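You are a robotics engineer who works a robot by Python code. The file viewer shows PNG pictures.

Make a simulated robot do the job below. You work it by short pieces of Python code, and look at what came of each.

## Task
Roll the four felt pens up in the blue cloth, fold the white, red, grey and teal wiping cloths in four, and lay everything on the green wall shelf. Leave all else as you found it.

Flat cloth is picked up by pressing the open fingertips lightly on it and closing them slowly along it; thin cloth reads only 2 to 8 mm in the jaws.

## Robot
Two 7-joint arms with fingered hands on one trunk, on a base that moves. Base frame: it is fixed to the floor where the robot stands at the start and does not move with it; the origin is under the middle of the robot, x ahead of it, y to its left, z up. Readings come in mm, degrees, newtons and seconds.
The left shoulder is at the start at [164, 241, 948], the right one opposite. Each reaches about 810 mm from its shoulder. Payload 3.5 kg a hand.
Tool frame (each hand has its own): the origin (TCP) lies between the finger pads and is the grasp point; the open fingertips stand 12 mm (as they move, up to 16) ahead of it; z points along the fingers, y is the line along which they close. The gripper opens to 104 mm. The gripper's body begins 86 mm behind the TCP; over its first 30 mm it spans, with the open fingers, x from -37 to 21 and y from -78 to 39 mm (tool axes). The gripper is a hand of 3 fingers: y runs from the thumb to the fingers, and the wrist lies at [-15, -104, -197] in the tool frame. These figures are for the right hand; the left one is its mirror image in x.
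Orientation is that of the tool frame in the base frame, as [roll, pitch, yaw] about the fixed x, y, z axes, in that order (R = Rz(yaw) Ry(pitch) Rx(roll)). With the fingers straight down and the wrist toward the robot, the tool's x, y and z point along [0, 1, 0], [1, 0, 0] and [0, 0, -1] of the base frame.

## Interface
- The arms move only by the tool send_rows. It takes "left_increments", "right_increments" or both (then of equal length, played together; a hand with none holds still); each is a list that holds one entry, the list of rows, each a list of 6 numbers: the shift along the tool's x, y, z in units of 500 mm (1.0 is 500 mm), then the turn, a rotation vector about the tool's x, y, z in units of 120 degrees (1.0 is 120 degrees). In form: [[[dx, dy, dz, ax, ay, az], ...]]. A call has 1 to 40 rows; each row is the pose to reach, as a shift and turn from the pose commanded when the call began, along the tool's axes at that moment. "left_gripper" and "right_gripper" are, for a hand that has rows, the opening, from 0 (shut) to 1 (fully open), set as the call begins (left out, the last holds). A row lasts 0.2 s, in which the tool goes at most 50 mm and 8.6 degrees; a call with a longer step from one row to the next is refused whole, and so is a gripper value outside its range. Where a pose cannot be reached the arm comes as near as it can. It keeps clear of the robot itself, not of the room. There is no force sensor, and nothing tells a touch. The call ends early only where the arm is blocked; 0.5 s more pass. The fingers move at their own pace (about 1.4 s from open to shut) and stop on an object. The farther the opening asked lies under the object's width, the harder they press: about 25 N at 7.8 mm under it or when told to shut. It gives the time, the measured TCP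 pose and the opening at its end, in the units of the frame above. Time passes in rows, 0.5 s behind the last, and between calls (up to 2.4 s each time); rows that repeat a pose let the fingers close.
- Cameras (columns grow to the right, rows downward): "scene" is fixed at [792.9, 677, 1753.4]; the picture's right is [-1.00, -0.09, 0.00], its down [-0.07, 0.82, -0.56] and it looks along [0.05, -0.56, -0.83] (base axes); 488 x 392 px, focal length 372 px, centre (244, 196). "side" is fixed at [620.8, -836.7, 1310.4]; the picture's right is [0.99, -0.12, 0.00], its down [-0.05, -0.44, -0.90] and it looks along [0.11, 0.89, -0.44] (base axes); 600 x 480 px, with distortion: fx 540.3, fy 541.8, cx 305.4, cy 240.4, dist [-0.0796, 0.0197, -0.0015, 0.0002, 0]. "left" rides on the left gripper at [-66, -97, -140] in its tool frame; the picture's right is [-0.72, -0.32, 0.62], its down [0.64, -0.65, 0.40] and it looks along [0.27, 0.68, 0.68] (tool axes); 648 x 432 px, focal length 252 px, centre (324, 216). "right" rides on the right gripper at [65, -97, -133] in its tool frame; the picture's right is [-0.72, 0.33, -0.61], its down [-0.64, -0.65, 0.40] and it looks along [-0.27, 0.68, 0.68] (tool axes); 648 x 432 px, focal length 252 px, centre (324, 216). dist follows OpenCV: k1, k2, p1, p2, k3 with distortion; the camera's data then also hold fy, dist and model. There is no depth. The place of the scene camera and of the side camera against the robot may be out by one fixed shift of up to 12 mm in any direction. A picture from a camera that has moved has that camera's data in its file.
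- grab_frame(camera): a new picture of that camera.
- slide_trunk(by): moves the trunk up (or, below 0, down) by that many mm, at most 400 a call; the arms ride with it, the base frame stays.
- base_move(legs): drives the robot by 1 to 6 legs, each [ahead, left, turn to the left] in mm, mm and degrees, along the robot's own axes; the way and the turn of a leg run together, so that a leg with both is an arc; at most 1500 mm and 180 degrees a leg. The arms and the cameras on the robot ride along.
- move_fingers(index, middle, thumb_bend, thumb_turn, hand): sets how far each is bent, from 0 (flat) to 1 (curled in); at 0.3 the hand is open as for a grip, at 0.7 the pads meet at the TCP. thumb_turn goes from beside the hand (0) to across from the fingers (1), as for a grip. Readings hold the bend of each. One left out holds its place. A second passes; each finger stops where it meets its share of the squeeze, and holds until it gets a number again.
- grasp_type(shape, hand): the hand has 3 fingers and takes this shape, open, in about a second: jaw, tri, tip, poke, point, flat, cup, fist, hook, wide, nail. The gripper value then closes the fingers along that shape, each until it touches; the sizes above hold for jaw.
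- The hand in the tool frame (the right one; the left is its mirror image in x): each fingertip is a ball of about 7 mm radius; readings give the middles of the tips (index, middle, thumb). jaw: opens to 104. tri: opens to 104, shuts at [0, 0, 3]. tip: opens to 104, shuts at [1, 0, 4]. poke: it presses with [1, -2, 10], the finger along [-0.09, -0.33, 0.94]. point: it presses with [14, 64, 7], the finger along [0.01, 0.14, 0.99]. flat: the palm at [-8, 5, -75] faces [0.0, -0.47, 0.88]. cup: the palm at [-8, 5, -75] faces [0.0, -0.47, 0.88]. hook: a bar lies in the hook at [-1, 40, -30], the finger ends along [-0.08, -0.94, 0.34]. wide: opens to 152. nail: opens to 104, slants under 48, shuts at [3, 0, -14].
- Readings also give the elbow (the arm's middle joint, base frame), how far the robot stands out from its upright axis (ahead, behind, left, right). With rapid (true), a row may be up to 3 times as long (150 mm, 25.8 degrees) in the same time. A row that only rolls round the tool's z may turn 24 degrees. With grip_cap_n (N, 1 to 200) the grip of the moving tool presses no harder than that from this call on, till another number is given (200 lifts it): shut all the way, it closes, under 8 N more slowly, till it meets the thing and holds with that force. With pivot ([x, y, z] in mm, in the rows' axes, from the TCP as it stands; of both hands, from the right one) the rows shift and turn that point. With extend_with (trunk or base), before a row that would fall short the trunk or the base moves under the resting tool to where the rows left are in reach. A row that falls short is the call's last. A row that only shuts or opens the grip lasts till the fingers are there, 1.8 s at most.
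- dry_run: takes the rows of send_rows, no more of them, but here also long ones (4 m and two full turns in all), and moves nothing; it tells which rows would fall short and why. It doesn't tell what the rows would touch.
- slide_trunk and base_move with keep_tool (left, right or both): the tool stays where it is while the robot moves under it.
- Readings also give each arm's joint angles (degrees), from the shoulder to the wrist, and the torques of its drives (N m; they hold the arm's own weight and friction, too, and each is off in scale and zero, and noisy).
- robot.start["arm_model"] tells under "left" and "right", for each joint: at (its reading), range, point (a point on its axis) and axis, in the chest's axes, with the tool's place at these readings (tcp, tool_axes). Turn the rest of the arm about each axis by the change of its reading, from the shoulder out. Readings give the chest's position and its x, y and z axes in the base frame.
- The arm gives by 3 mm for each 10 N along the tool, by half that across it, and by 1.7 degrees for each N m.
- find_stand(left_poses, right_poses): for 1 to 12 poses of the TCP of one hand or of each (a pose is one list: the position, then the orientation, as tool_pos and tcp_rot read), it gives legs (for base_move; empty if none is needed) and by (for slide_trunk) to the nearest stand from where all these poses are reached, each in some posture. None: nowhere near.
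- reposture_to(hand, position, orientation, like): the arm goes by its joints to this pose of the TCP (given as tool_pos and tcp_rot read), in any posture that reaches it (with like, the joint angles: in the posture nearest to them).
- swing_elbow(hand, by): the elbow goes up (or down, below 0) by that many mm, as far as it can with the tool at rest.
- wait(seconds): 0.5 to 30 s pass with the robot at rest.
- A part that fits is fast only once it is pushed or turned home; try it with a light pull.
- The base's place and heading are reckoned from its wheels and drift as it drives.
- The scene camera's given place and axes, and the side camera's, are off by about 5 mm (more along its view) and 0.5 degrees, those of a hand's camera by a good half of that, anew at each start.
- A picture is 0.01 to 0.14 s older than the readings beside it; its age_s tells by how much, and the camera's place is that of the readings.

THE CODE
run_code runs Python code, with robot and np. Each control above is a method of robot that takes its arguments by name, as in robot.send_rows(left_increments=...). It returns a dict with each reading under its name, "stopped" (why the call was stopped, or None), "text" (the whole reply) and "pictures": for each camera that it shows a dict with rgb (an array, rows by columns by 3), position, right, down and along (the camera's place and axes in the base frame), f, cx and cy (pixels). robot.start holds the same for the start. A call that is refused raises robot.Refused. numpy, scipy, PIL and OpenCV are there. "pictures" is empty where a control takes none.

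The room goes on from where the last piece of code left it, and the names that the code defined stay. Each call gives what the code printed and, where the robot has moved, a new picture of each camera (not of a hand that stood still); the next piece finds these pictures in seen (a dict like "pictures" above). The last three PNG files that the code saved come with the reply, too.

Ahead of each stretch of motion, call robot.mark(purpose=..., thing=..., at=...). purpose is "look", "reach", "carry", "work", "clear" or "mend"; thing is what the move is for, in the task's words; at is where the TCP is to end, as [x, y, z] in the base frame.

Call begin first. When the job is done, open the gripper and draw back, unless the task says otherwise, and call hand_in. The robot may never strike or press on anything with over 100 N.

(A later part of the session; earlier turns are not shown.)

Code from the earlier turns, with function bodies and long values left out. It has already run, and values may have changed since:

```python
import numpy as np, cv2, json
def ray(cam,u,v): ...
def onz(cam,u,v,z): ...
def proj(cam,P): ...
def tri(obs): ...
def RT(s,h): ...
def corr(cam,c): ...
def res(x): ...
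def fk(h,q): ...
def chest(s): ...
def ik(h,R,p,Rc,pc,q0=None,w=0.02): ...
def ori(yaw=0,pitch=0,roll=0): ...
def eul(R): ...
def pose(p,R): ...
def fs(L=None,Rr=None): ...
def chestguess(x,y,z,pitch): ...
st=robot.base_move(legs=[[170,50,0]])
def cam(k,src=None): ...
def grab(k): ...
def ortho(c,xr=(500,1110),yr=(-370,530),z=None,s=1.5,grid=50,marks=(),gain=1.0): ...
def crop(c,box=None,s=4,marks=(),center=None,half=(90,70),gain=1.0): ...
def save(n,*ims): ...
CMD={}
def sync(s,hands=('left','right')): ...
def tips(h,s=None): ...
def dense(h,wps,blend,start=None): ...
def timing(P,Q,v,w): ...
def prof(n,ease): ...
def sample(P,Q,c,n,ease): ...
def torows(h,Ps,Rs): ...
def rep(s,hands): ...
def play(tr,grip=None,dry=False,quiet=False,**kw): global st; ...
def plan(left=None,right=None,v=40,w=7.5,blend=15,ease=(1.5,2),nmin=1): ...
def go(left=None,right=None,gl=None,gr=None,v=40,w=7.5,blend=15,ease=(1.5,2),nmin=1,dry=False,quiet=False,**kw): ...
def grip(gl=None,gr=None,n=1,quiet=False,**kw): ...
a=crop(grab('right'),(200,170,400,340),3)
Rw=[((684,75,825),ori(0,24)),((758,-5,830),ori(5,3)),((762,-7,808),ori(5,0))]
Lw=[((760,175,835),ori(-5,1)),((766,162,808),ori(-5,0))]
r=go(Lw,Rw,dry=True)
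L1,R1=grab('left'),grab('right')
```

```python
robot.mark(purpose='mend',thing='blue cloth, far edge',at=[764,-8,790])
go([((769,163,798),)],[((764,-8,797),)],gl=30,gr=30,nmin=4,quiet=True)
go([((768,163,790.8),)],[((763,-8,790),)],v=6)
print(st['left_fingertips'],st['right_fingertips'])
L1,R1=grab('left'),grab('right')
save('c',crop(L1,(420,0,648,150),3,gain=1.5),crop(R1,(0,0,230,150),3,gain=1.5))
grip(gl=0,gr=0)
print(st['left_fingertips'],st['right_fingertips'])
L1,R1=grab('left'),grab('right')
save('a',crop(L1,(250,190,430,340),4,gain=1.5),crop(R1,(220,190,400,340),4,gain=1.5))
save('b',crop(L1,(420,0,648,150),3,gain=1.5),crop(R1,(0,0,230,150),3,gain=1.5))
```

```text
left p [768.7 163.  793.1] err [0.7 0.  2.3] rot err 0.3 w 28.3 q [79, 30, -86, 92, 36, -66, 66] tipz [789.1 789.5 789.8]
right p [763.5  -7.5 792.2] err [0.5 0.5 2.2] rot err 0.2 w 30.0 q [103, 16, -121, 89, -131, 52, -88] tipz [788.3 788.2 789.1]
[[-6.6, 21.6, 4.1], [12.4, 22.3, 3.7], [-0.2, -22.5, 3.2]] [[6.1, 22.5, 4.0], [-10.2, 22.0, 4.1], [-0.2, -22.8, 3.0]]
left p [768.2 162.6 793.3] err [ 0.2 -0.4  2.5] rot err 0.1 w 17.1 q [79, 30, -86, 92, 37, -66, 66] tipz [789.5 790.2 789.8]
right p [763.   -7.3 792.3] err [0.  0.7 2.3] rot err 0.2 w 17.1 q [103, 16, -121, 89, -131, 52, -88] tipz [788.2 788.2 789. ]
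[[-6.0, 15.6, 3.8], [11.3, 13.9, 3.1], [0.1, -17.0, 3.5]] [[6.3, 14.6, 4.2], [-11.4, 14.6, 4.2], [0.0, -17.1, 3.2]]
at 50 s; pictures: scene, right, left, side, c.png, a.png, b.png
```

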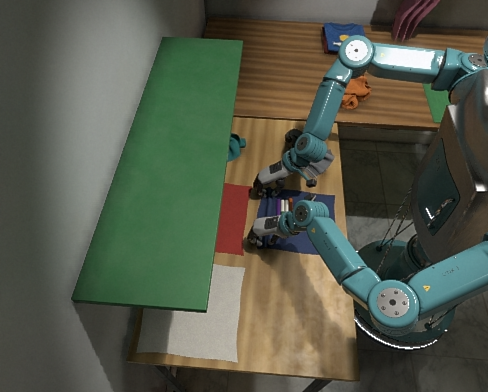

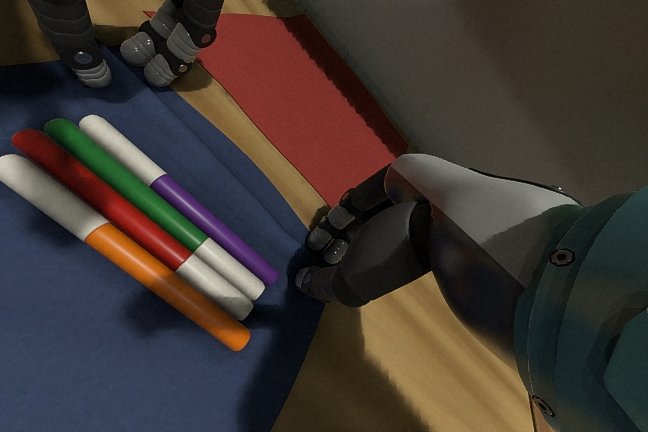

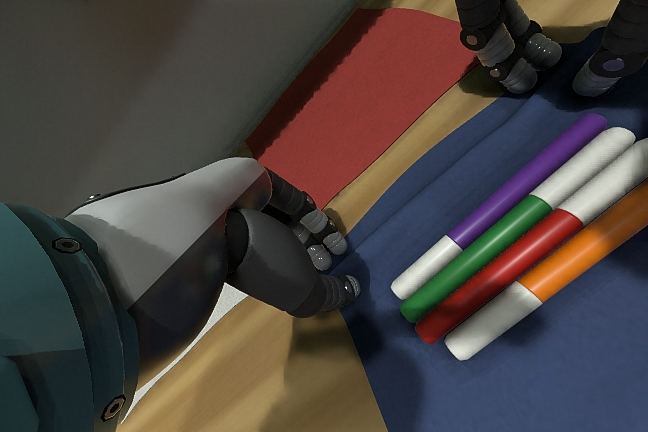

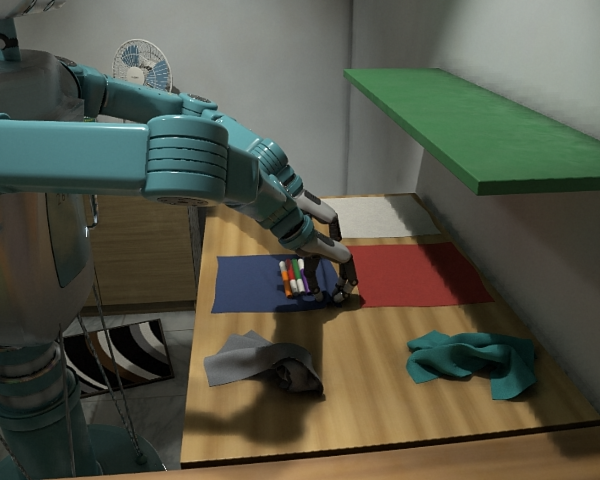

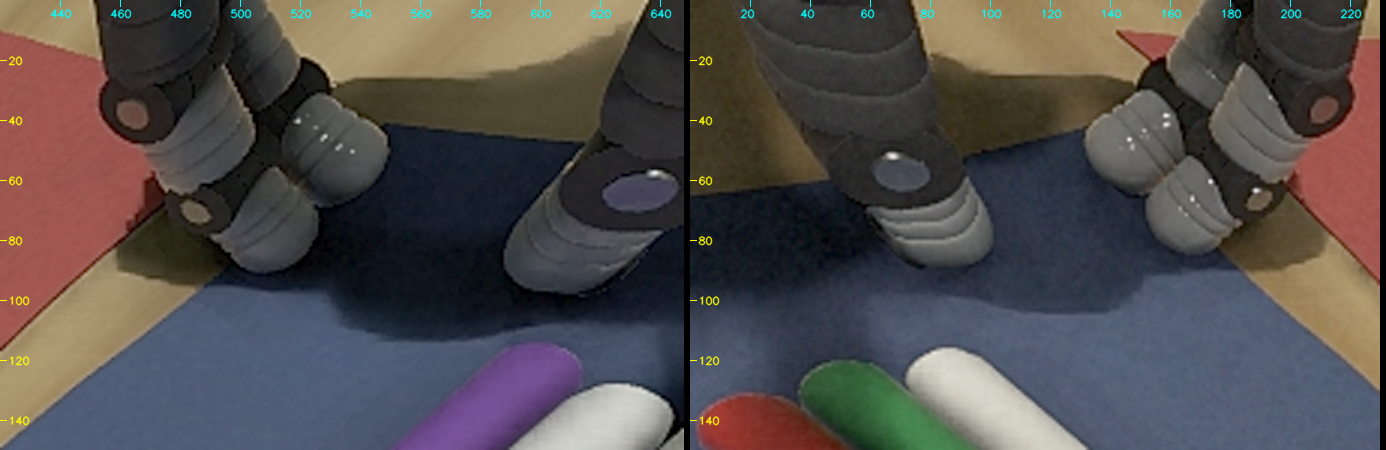

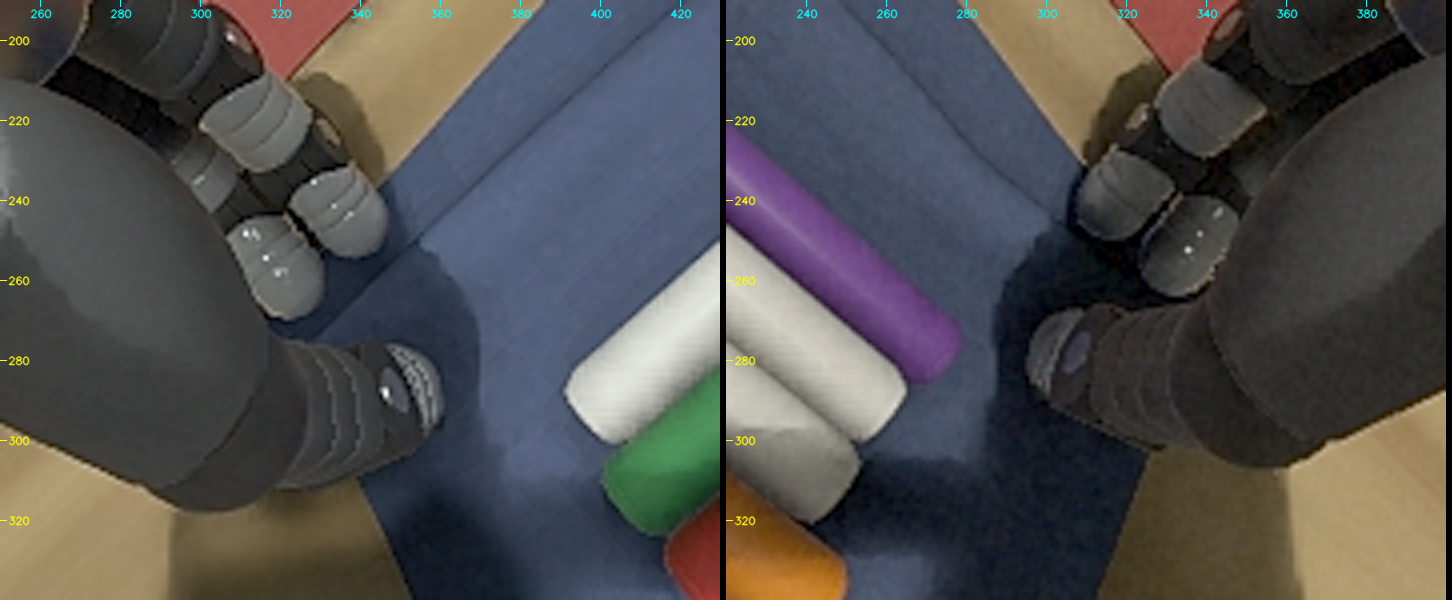

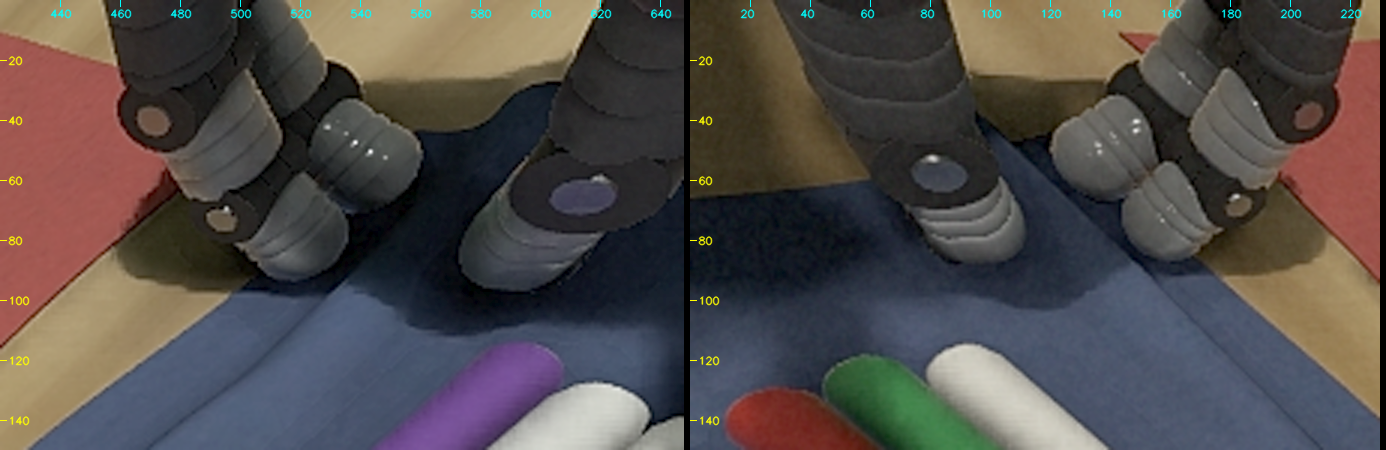

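```python
robot.mark(purpose='reach',thing='blue cloth, far edge',at=[763,-8,790])
grip(gl=0,gr=0,grip_cap_n=25)
print(st['left_fingertips'],st['right_fingertips'])
L1,R1=grab('left'),grab('right')
save('a',crop(L1,(250,190,430,340),4,gain=1.5),crop(R1,(220,190,400,340),4,gain=1.5))
save('b',crop(L1,(420,0,648,150),3,gain=1.5),crop(R1,(0,0,230,150),3,gain=1.5))
```

```text
left p [769.1 162.4 793. ] err [ 1.1 -0.6  2.2] rot err 0.3 w 0.8 q [79, 30, -86, 92, 36, -66, 66] tipz [789.3 789.2 789.8]
right p [763.5  -7.2 792.6] err [0.5 0.8 2.6] rot err 0.2 w 0.0 q [103, 16, -121, 89, -131, 52, -88] tipz [787.8 788.5 788.5]
[[-6.1, 7.0, 3.7], [11.6, 3.7, 3.8], [0.2, -8.7, 3.2]] [[5.9, 4.3, 4.8], [-11.4, 3.9, 4.1], [0.7, -9.3, 4.1]]
at 51 s; pictures: scene, right, left, side, a.png, b.png
```

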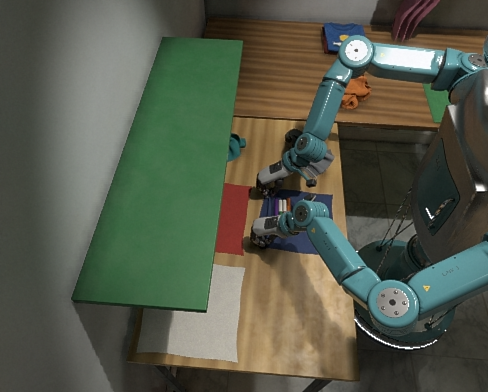

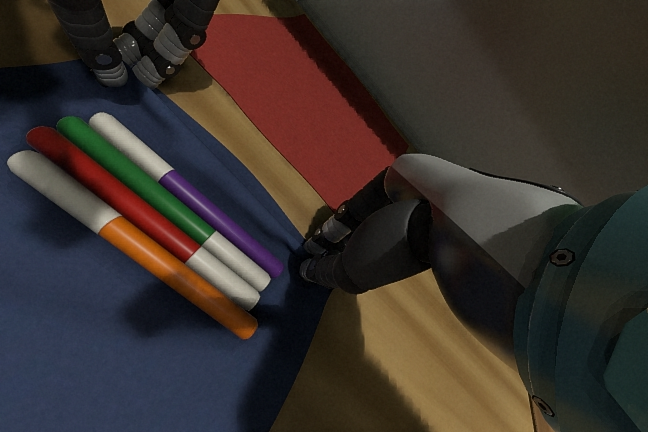

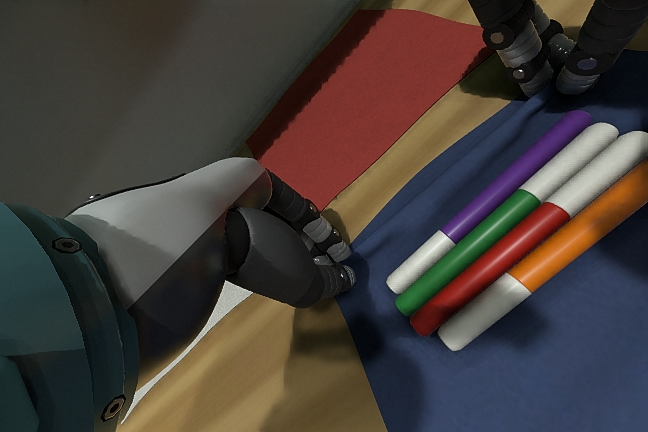

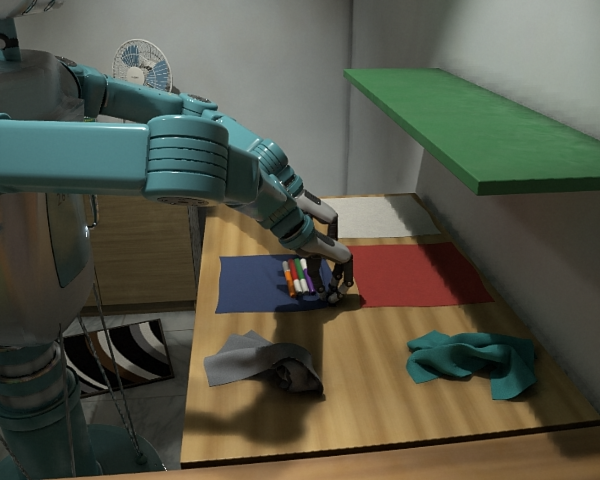

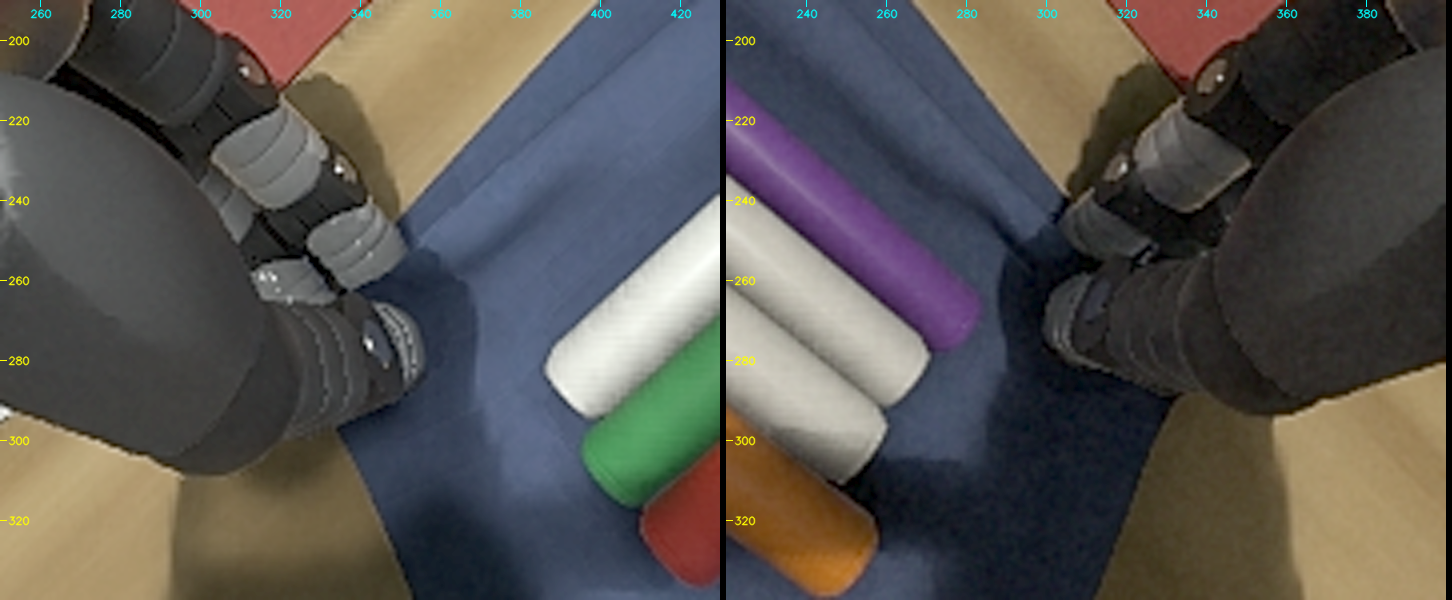

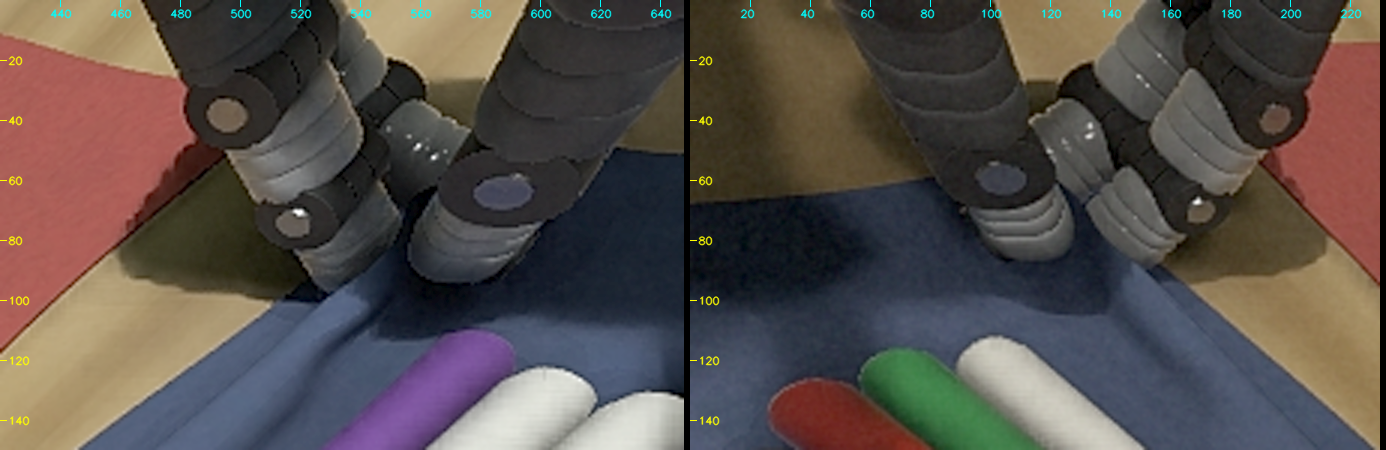

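```python
robot.mark(purpose='work',thing='blue cloth, roll round the pens',at=[735,-8,814])
Lw=[((766,164,803),ori(-5,4)),((755,164,814),ori(-5,12)),((738,164,816),ori(-5,22))]
Rw=[((761,-9,802),ori(5,4)),((751,-9,813),ori(5,12)),((736,-9,815),ori(5,22))]
go(Lw,Rw,v=10,w=5,blend=4)
L1,R1=grab('left'),grab('right')
save('a',crop(L1,(280,0,648,432),2.4,gain=1.4),crop(R1,(0,0,368,432),2.4,gain=1.4))
save('b',crop(grab('side'),(230,220,380,330),6,gain=1.4),crop(grab('scene'),(240,175,345,265),7,gain=1.4))
```

```text
left p [738.1 163.4 816.3] err [ 0.1 -0.6  0.3] rot err 0.2 w 0.0 q [70, 38, -88, 113, 2, -70, 86] tipz [813.3 812.4 811.5]
right p [736.2  -8.6 815.4] err [0.2 0.4 0.4] rot err 0.1 w 0.0 q [108, 14, -133, 109, -164, 70, -53] tipz [812.8 813.3 809.4]
at 53 s; pictures: scene, right, left, side, a.png, b.png
```

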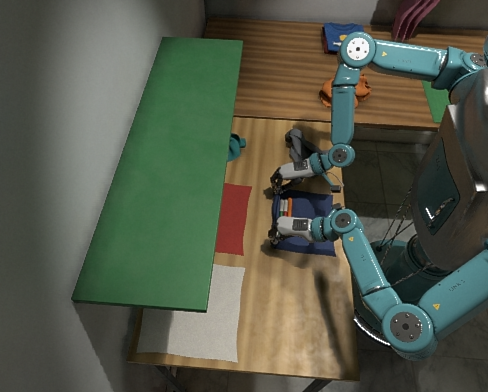

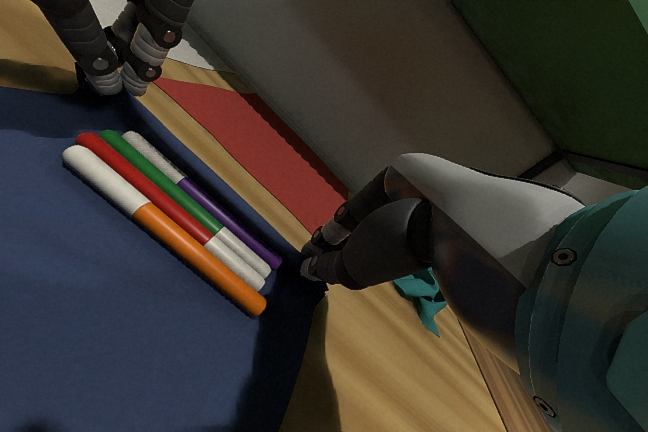

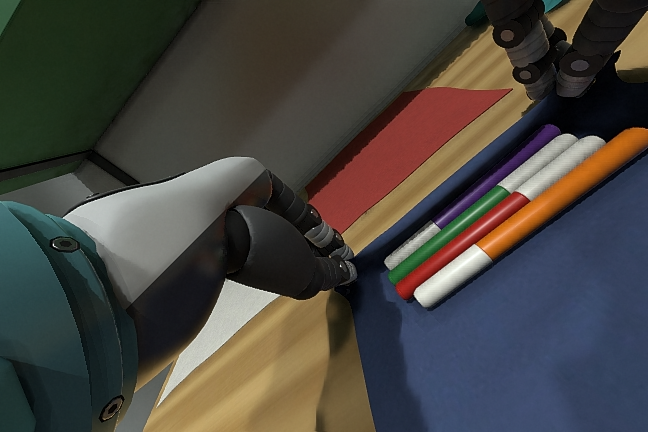

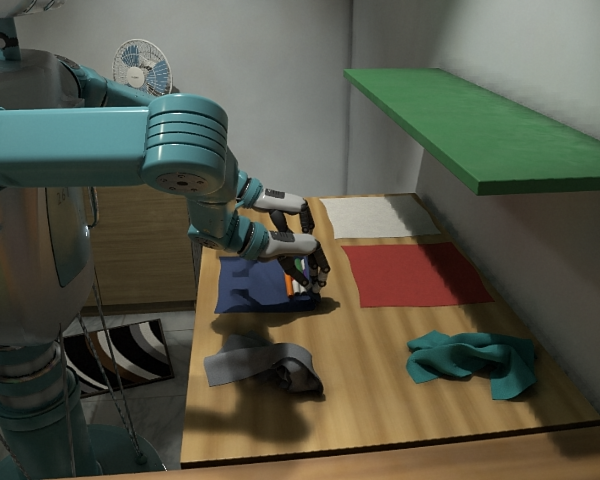

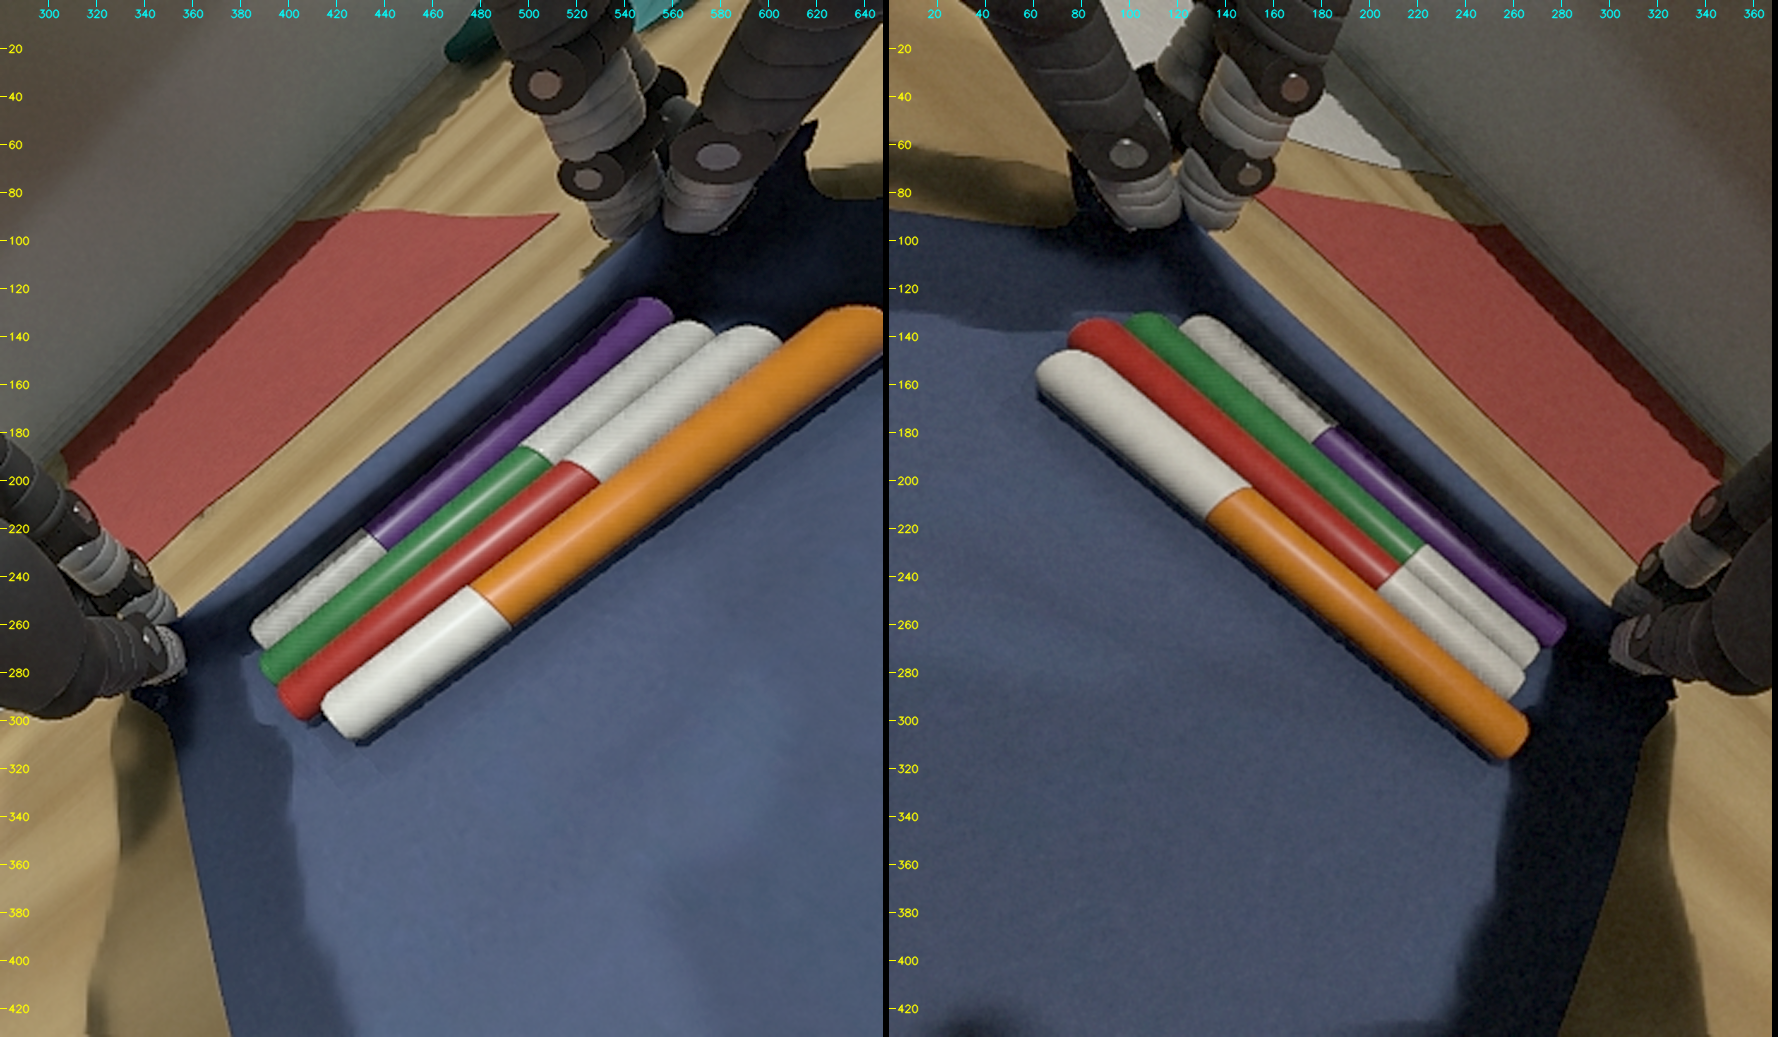

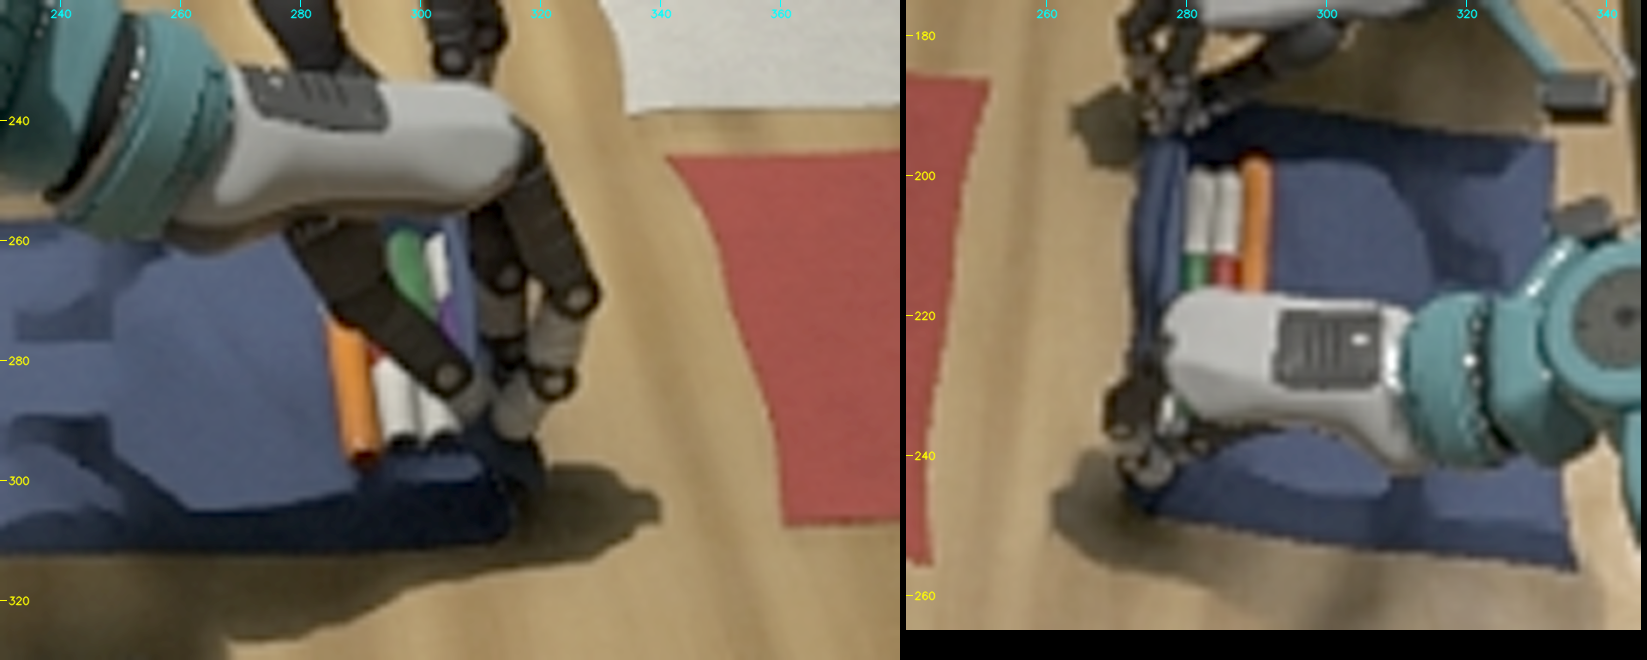

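```python
robot.mark(purpose='work',thing='blue cloth, roll round the pens',at=[698,-9,804])
Lw=[((718,165,811),ori(-5,27)),((698,165,804),ori(-5,30))]
Rw=[((717,-10,810),ori(5,27)),((697,-10,803),ori(5,30))]
go(Lw,Rw,v=10,w=5,blend=4)
L1,R1=grab('left'),grab('right')
save('a',crop(L1,(280,0,648,432),2.4,gain=1.4),crop(R1,(0,0,368,432),2.4,gain=1.4))
save('b',crop(grab('side'),(200,220,350,330),6,gain=1.4),ortho(grab('scene'),(520,820),(-60,220),z=790,s=2.5,grid=20,gain=1.4))
```

```text
left p [716.  164.9 809.9] err [18.  -0.1  5.9] rot err 2.8 w 0.0 q [66, 40, -90, 118, -10, -73, 90] tipz [807.5 806.  804.8]
right p [719.9  -7.9 810.9] err [22.9  2.1  7.9] rot err 4.1 w 0.0 q [114, 2, -146, 112, -164, 74, -34] tipz [808.6 809.  804.6]
at 55 s; pictures: scene, right, left, side, a.png, b.png
```

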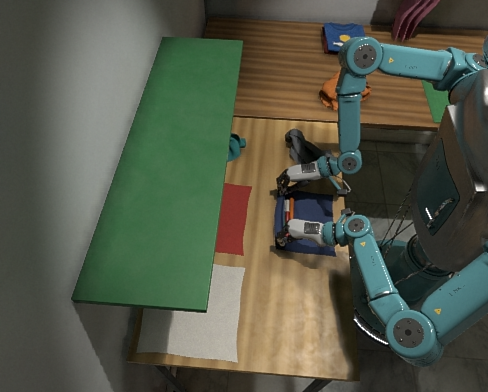

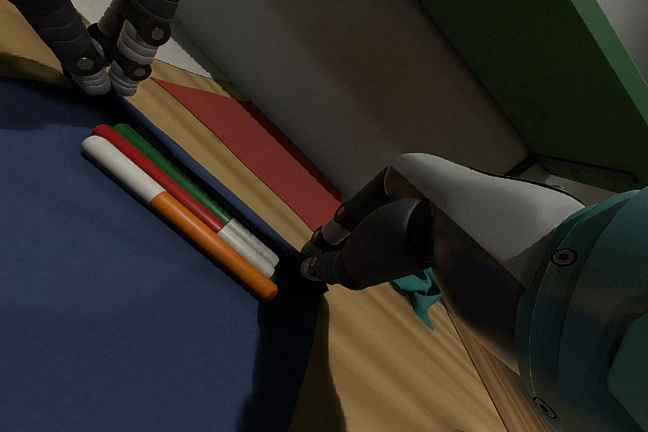

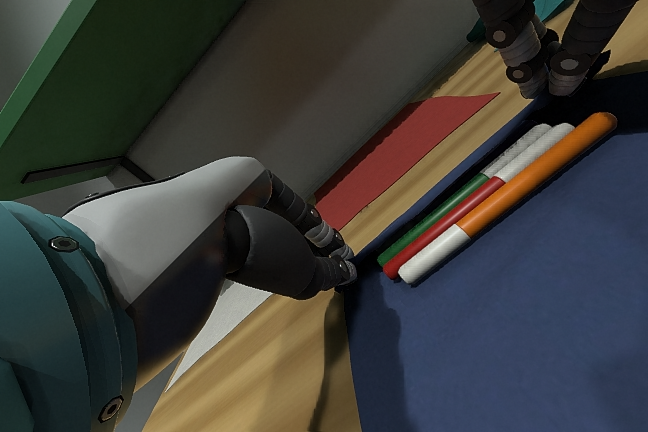

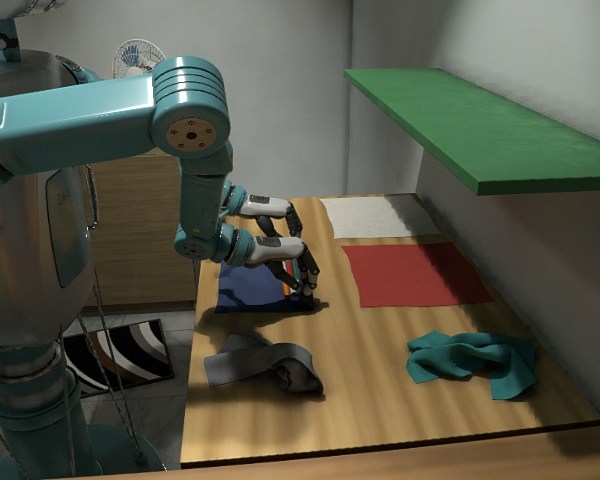

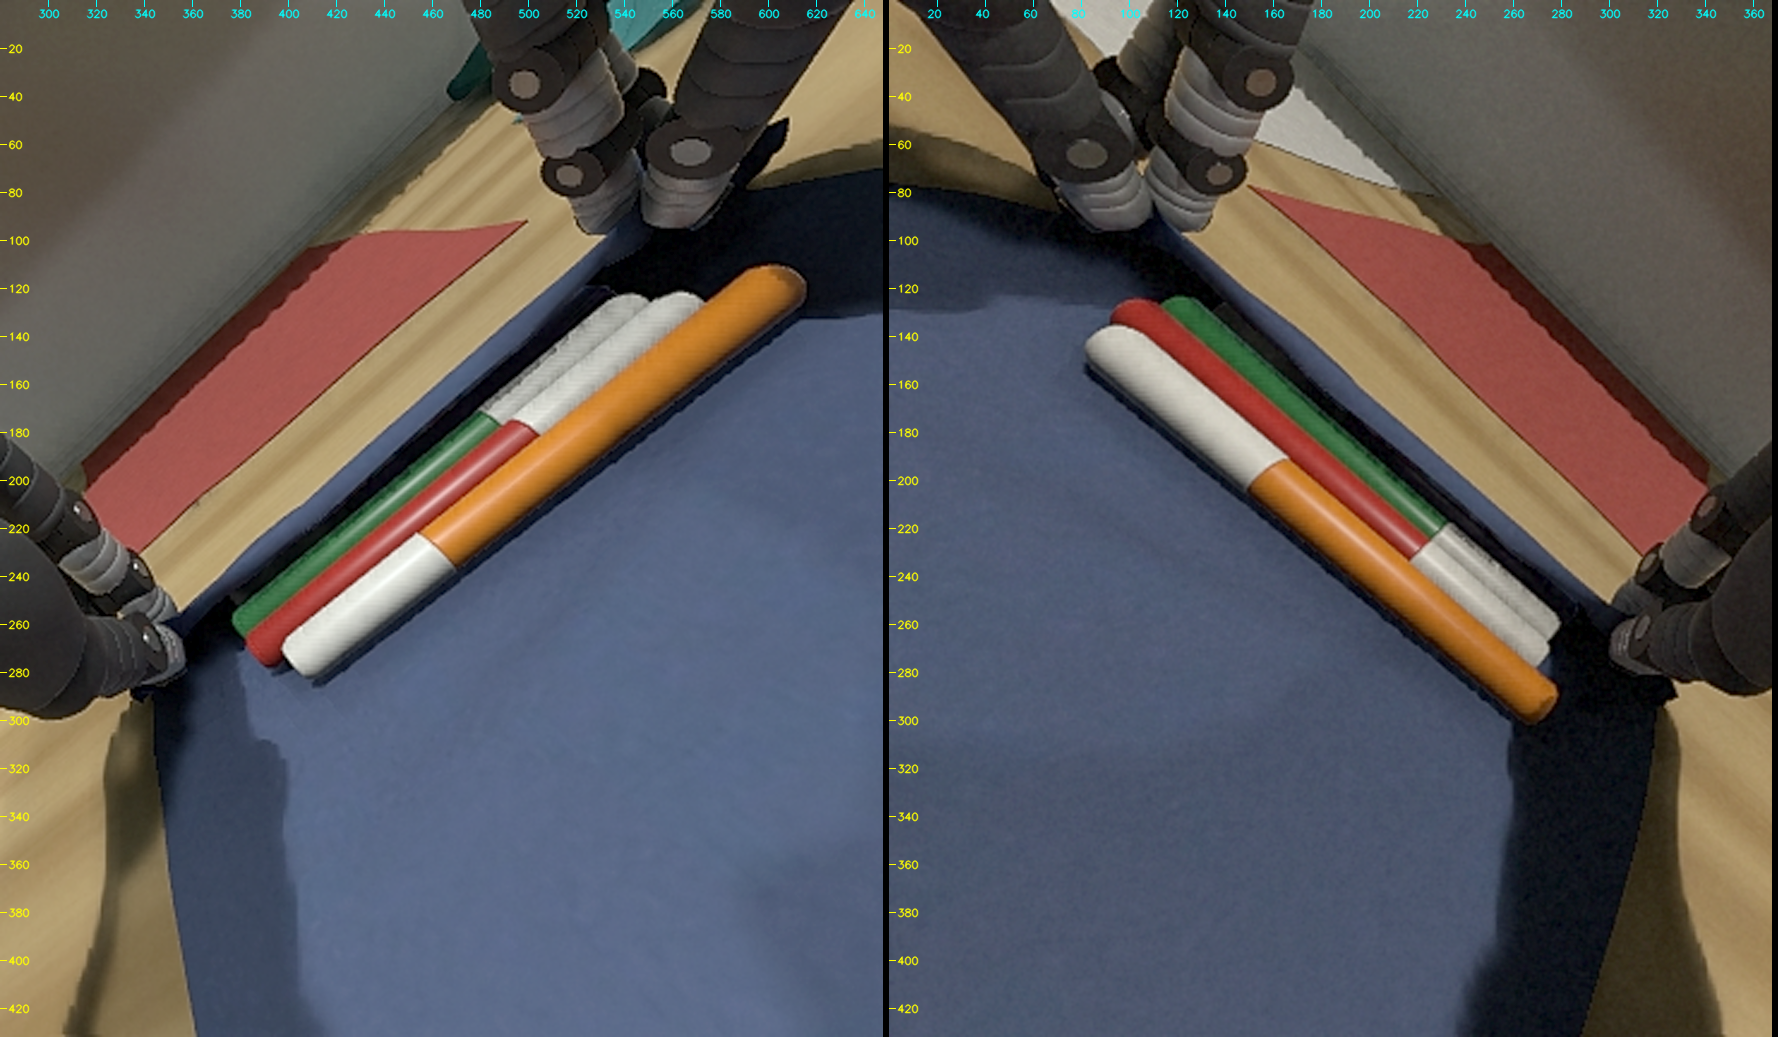

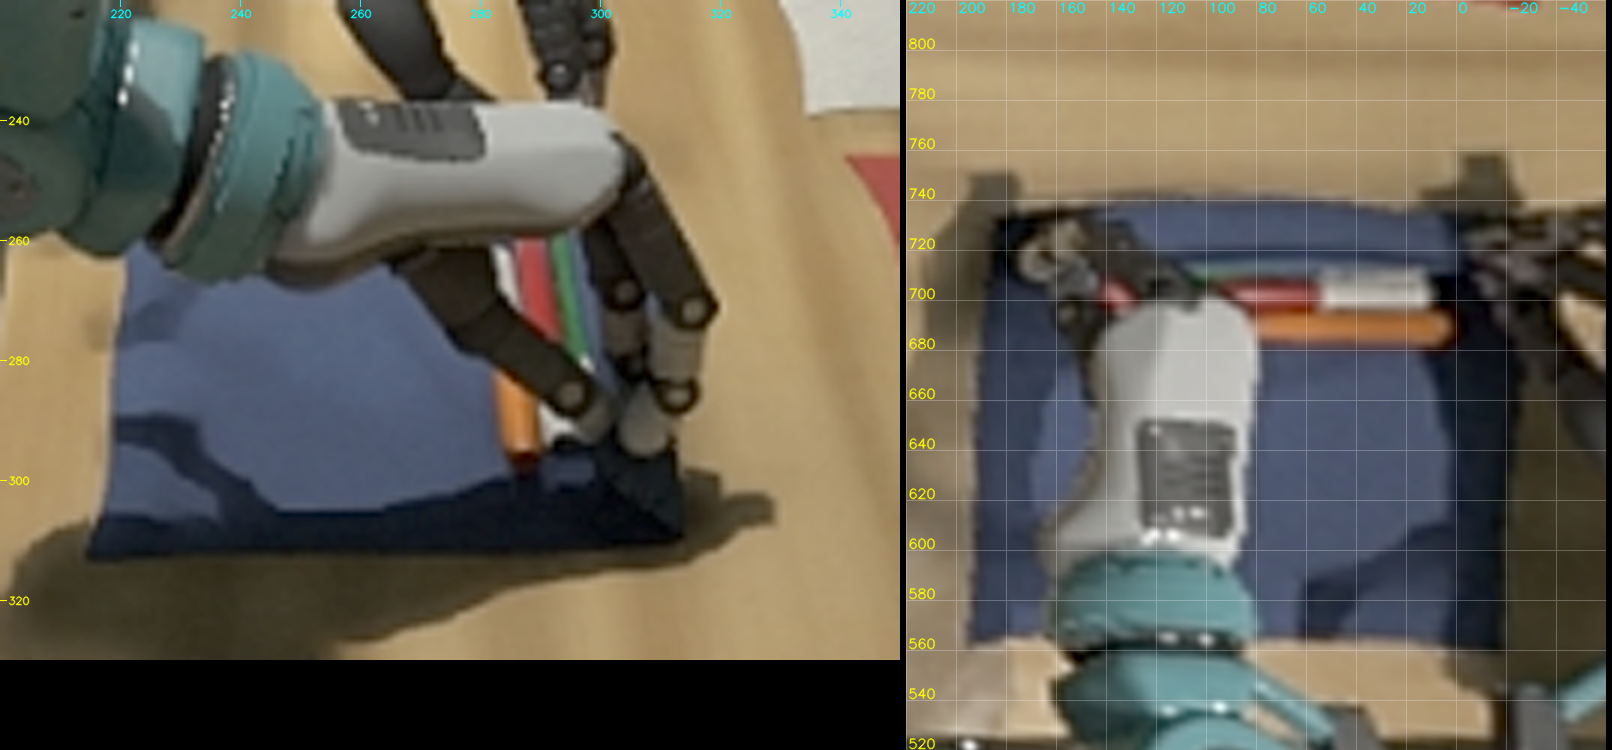

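```python
print(st['text'][:900])
sync(st)
for pit in (22,16,10):
    Lw=[((696,165,803),ori(-5,pit))];Rw=[((696,-10,802),ori(5,pit))]
    r=go(Lw,Rw,v=10,w=5,dry=True)
```

```text
time: 54.5
left_tool_pos: [716.0, 164.9, 809.9]
left_tcp_rot: [152.8, 0.0, 85.0]
left_gripper_width: 0.0
left_shape: jaw
left_bend: [0.68, 0.72, 0.7, 1.0]
left_fingertips: [[-6.7, 5.5, 5.5], [9.4, -1.9, 3.4], [-1.5, -5.2, 3.1]]
left_joint angles: [66.3, 40.1, -90.4, 117.8, -9.6, -73.3, 90.1]
left_joint torques: [11.91, 1.74, 6.29, 1.72, -0.74, -0.51, -0.09]
left_elbow: [463.0, 462.0, 989.0]
right_tool_pos: [719.9, -7.9, 810.9]
right_tcp_rot: [154.1, 0.2, 94.7]
right_gripper_width: 0.0
right_shape: jaw
right_bend: [0.7, 0.72, 0.7, 1.0]
right_fingertips: [[5.6, 3.4, 4.2], [-9.9, 1.4, 2.8], [0.0, -6.3, 3.9]]
right_joint angles: [114.3, 2.5, -146.5, 112.0, -163.7, 74.3, -34.2]
right_joint torques: [12.63, 2.34, 3.24, -0.3, 0.06, 0.93, -0.12]
right_elbow: [559.0, -189.0, 1177.0]
right hand out of reach, approached as far as the arm can: row 3 (row 3: joint 3, 5 at its end (1 is at the shoulde
dry 5 every row is in reach
left fingertips at the last pose, as now bent (base frame): [[703.0, 158.0, 801.0], [696.0, 175.0, 800.0], [692.0, 163.0, 799.0]]
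right fingertips at the last pose, as now bent (base frame): [[699.0, -5.0, 800.0], [698.0, -21.0, 800.0], [690.0, -11.0, 796.0]]
dry 5 every row is in reach
left fingertips at the last pose, as now bent (base frame): [[703.0, 158.0, 801.0], [696.0, 175.0, 800.0], [691.0, 163.0, 799.0]]
right fingertips at the last pose, as now bent (base frame): [[698.0, -5.0, 799.0], [698.0, -21.0, 800.0], [689.0, -11.0, 797.0]]
dry 6 every row is in reach
left fingertips at the last pose, as now bent (base frame): [[702.0, 158.0, 800.0], [696.0, 175.0, 800.0], [691.0, 163.0, 800.0]]
right fingertips at the last pose, as now bent (base frame): [[698.0, -5.0, 799.0], [697.0, -21.0, 800.0], [689.0, -11.0, 797.0]]
at 58 s; pictures: scene, side
```

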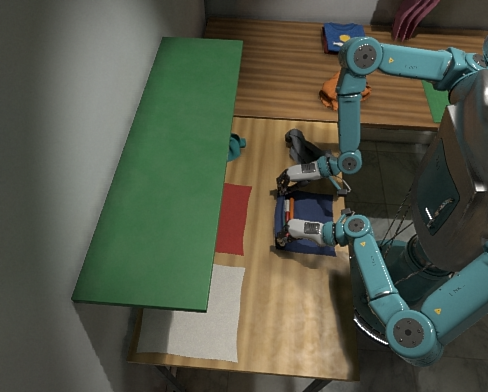

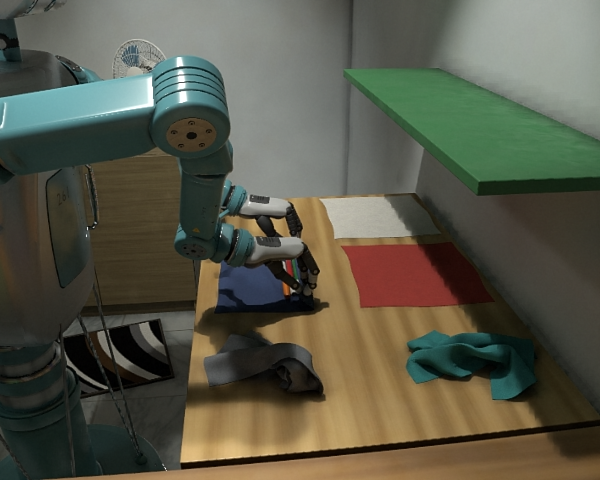

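```python
def play(tr,grip=None,dry=False,quiet=False,**kw):
    global st
    n=len(next(iter(tr.values()))[0])
    for a in range(0,n,40):
        k=dict(kw)
        for h,(Ps,Rs) in tr.items():
            k[h+'_increments']=[torows(h,Ps[a:a+40],Rs[a:a+40])]
            if grip and grip.get(h) is not None and a==0 and not dry:k[h+'_gripper']=float(np.clip(grip[h]/104.,0,1))
        if dry:
            r=robot.dry_run(**{x:y for x,y in k.items() if 'incr' in x});ok='every row is in reach' in r['text']
            if not ok or not quiet: print('dry',n,'ok' if ok else r['text'])
            return ok
        st=robot.send_rows(**k)
        for h,(Ps,Rs) in tr.items(): CMD[h]=(Rs[a:a+40][-1],Ps[a:a+40][-1].copy())
        extra=[l for l in st['text'].split('\n') if not l.startswith(('time','left_','right_','trunk travel','robot x','stands out','chest '))]
        if extra: print('NOTE',extra)
        if st['stopped'] or 'out of reach' in st['text']:
            rep(st,tr);sync(st,tr);raise RuntimeError('fell short')
    if not quiet: rep(st,tr)
    return st
def gos(*a,**k):
    """dry run first, then move"""
    kk=dict(k);kk['quiet']=True
    if not go(*a,dry=True,**kk): raise RuntimeError('not in reach')
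    return go(*a,**k)
robot.mark(purpose='work',thing='blue cloth, roll round the pens',at=[696,-10,802])
go([((696,165,803),ori(-5,20))],[((696,-10,802),ori(5,20))],v=10,w=5)
L1,R1=grab('left'),grab('right')
save('a',crop(L1,(280,0,648,432),2.4,gain=1.4),crop(R1,(0,0,368,432),2.4,gain=1.4))
save('b',crop(grab('side'),(200,220,350,330),6,gain=1.4),ortho(grab('scene'),(520,820),(-60,220),z=790,s=2.5,grid=20,gain=1.4))
```

```text
NOTE ["left joints allow a turn about the tool's z of: [80.0, -90.0]", "right joints allow a turn about the tool's z of: [320.0, 0.0]"]
left p [696.3 163.6 803.9] err [ 0.3 -1.4  0.9] rot err 0.4 w 0.0 q [68, 40, -90, 120, 0, -75, 87] tipz [800.7 800.  799.2]
right p [696.2 -10.1 802.7] err [ 0.2 -0.1  0.7] rot err 0.4 w 0.0 q [111, 9, -140, 115, -162, 74, -43] tipz [799.9 800.6 796.8]
at 60 s; pictures: scene, right, left, side, a.png, b.png
```

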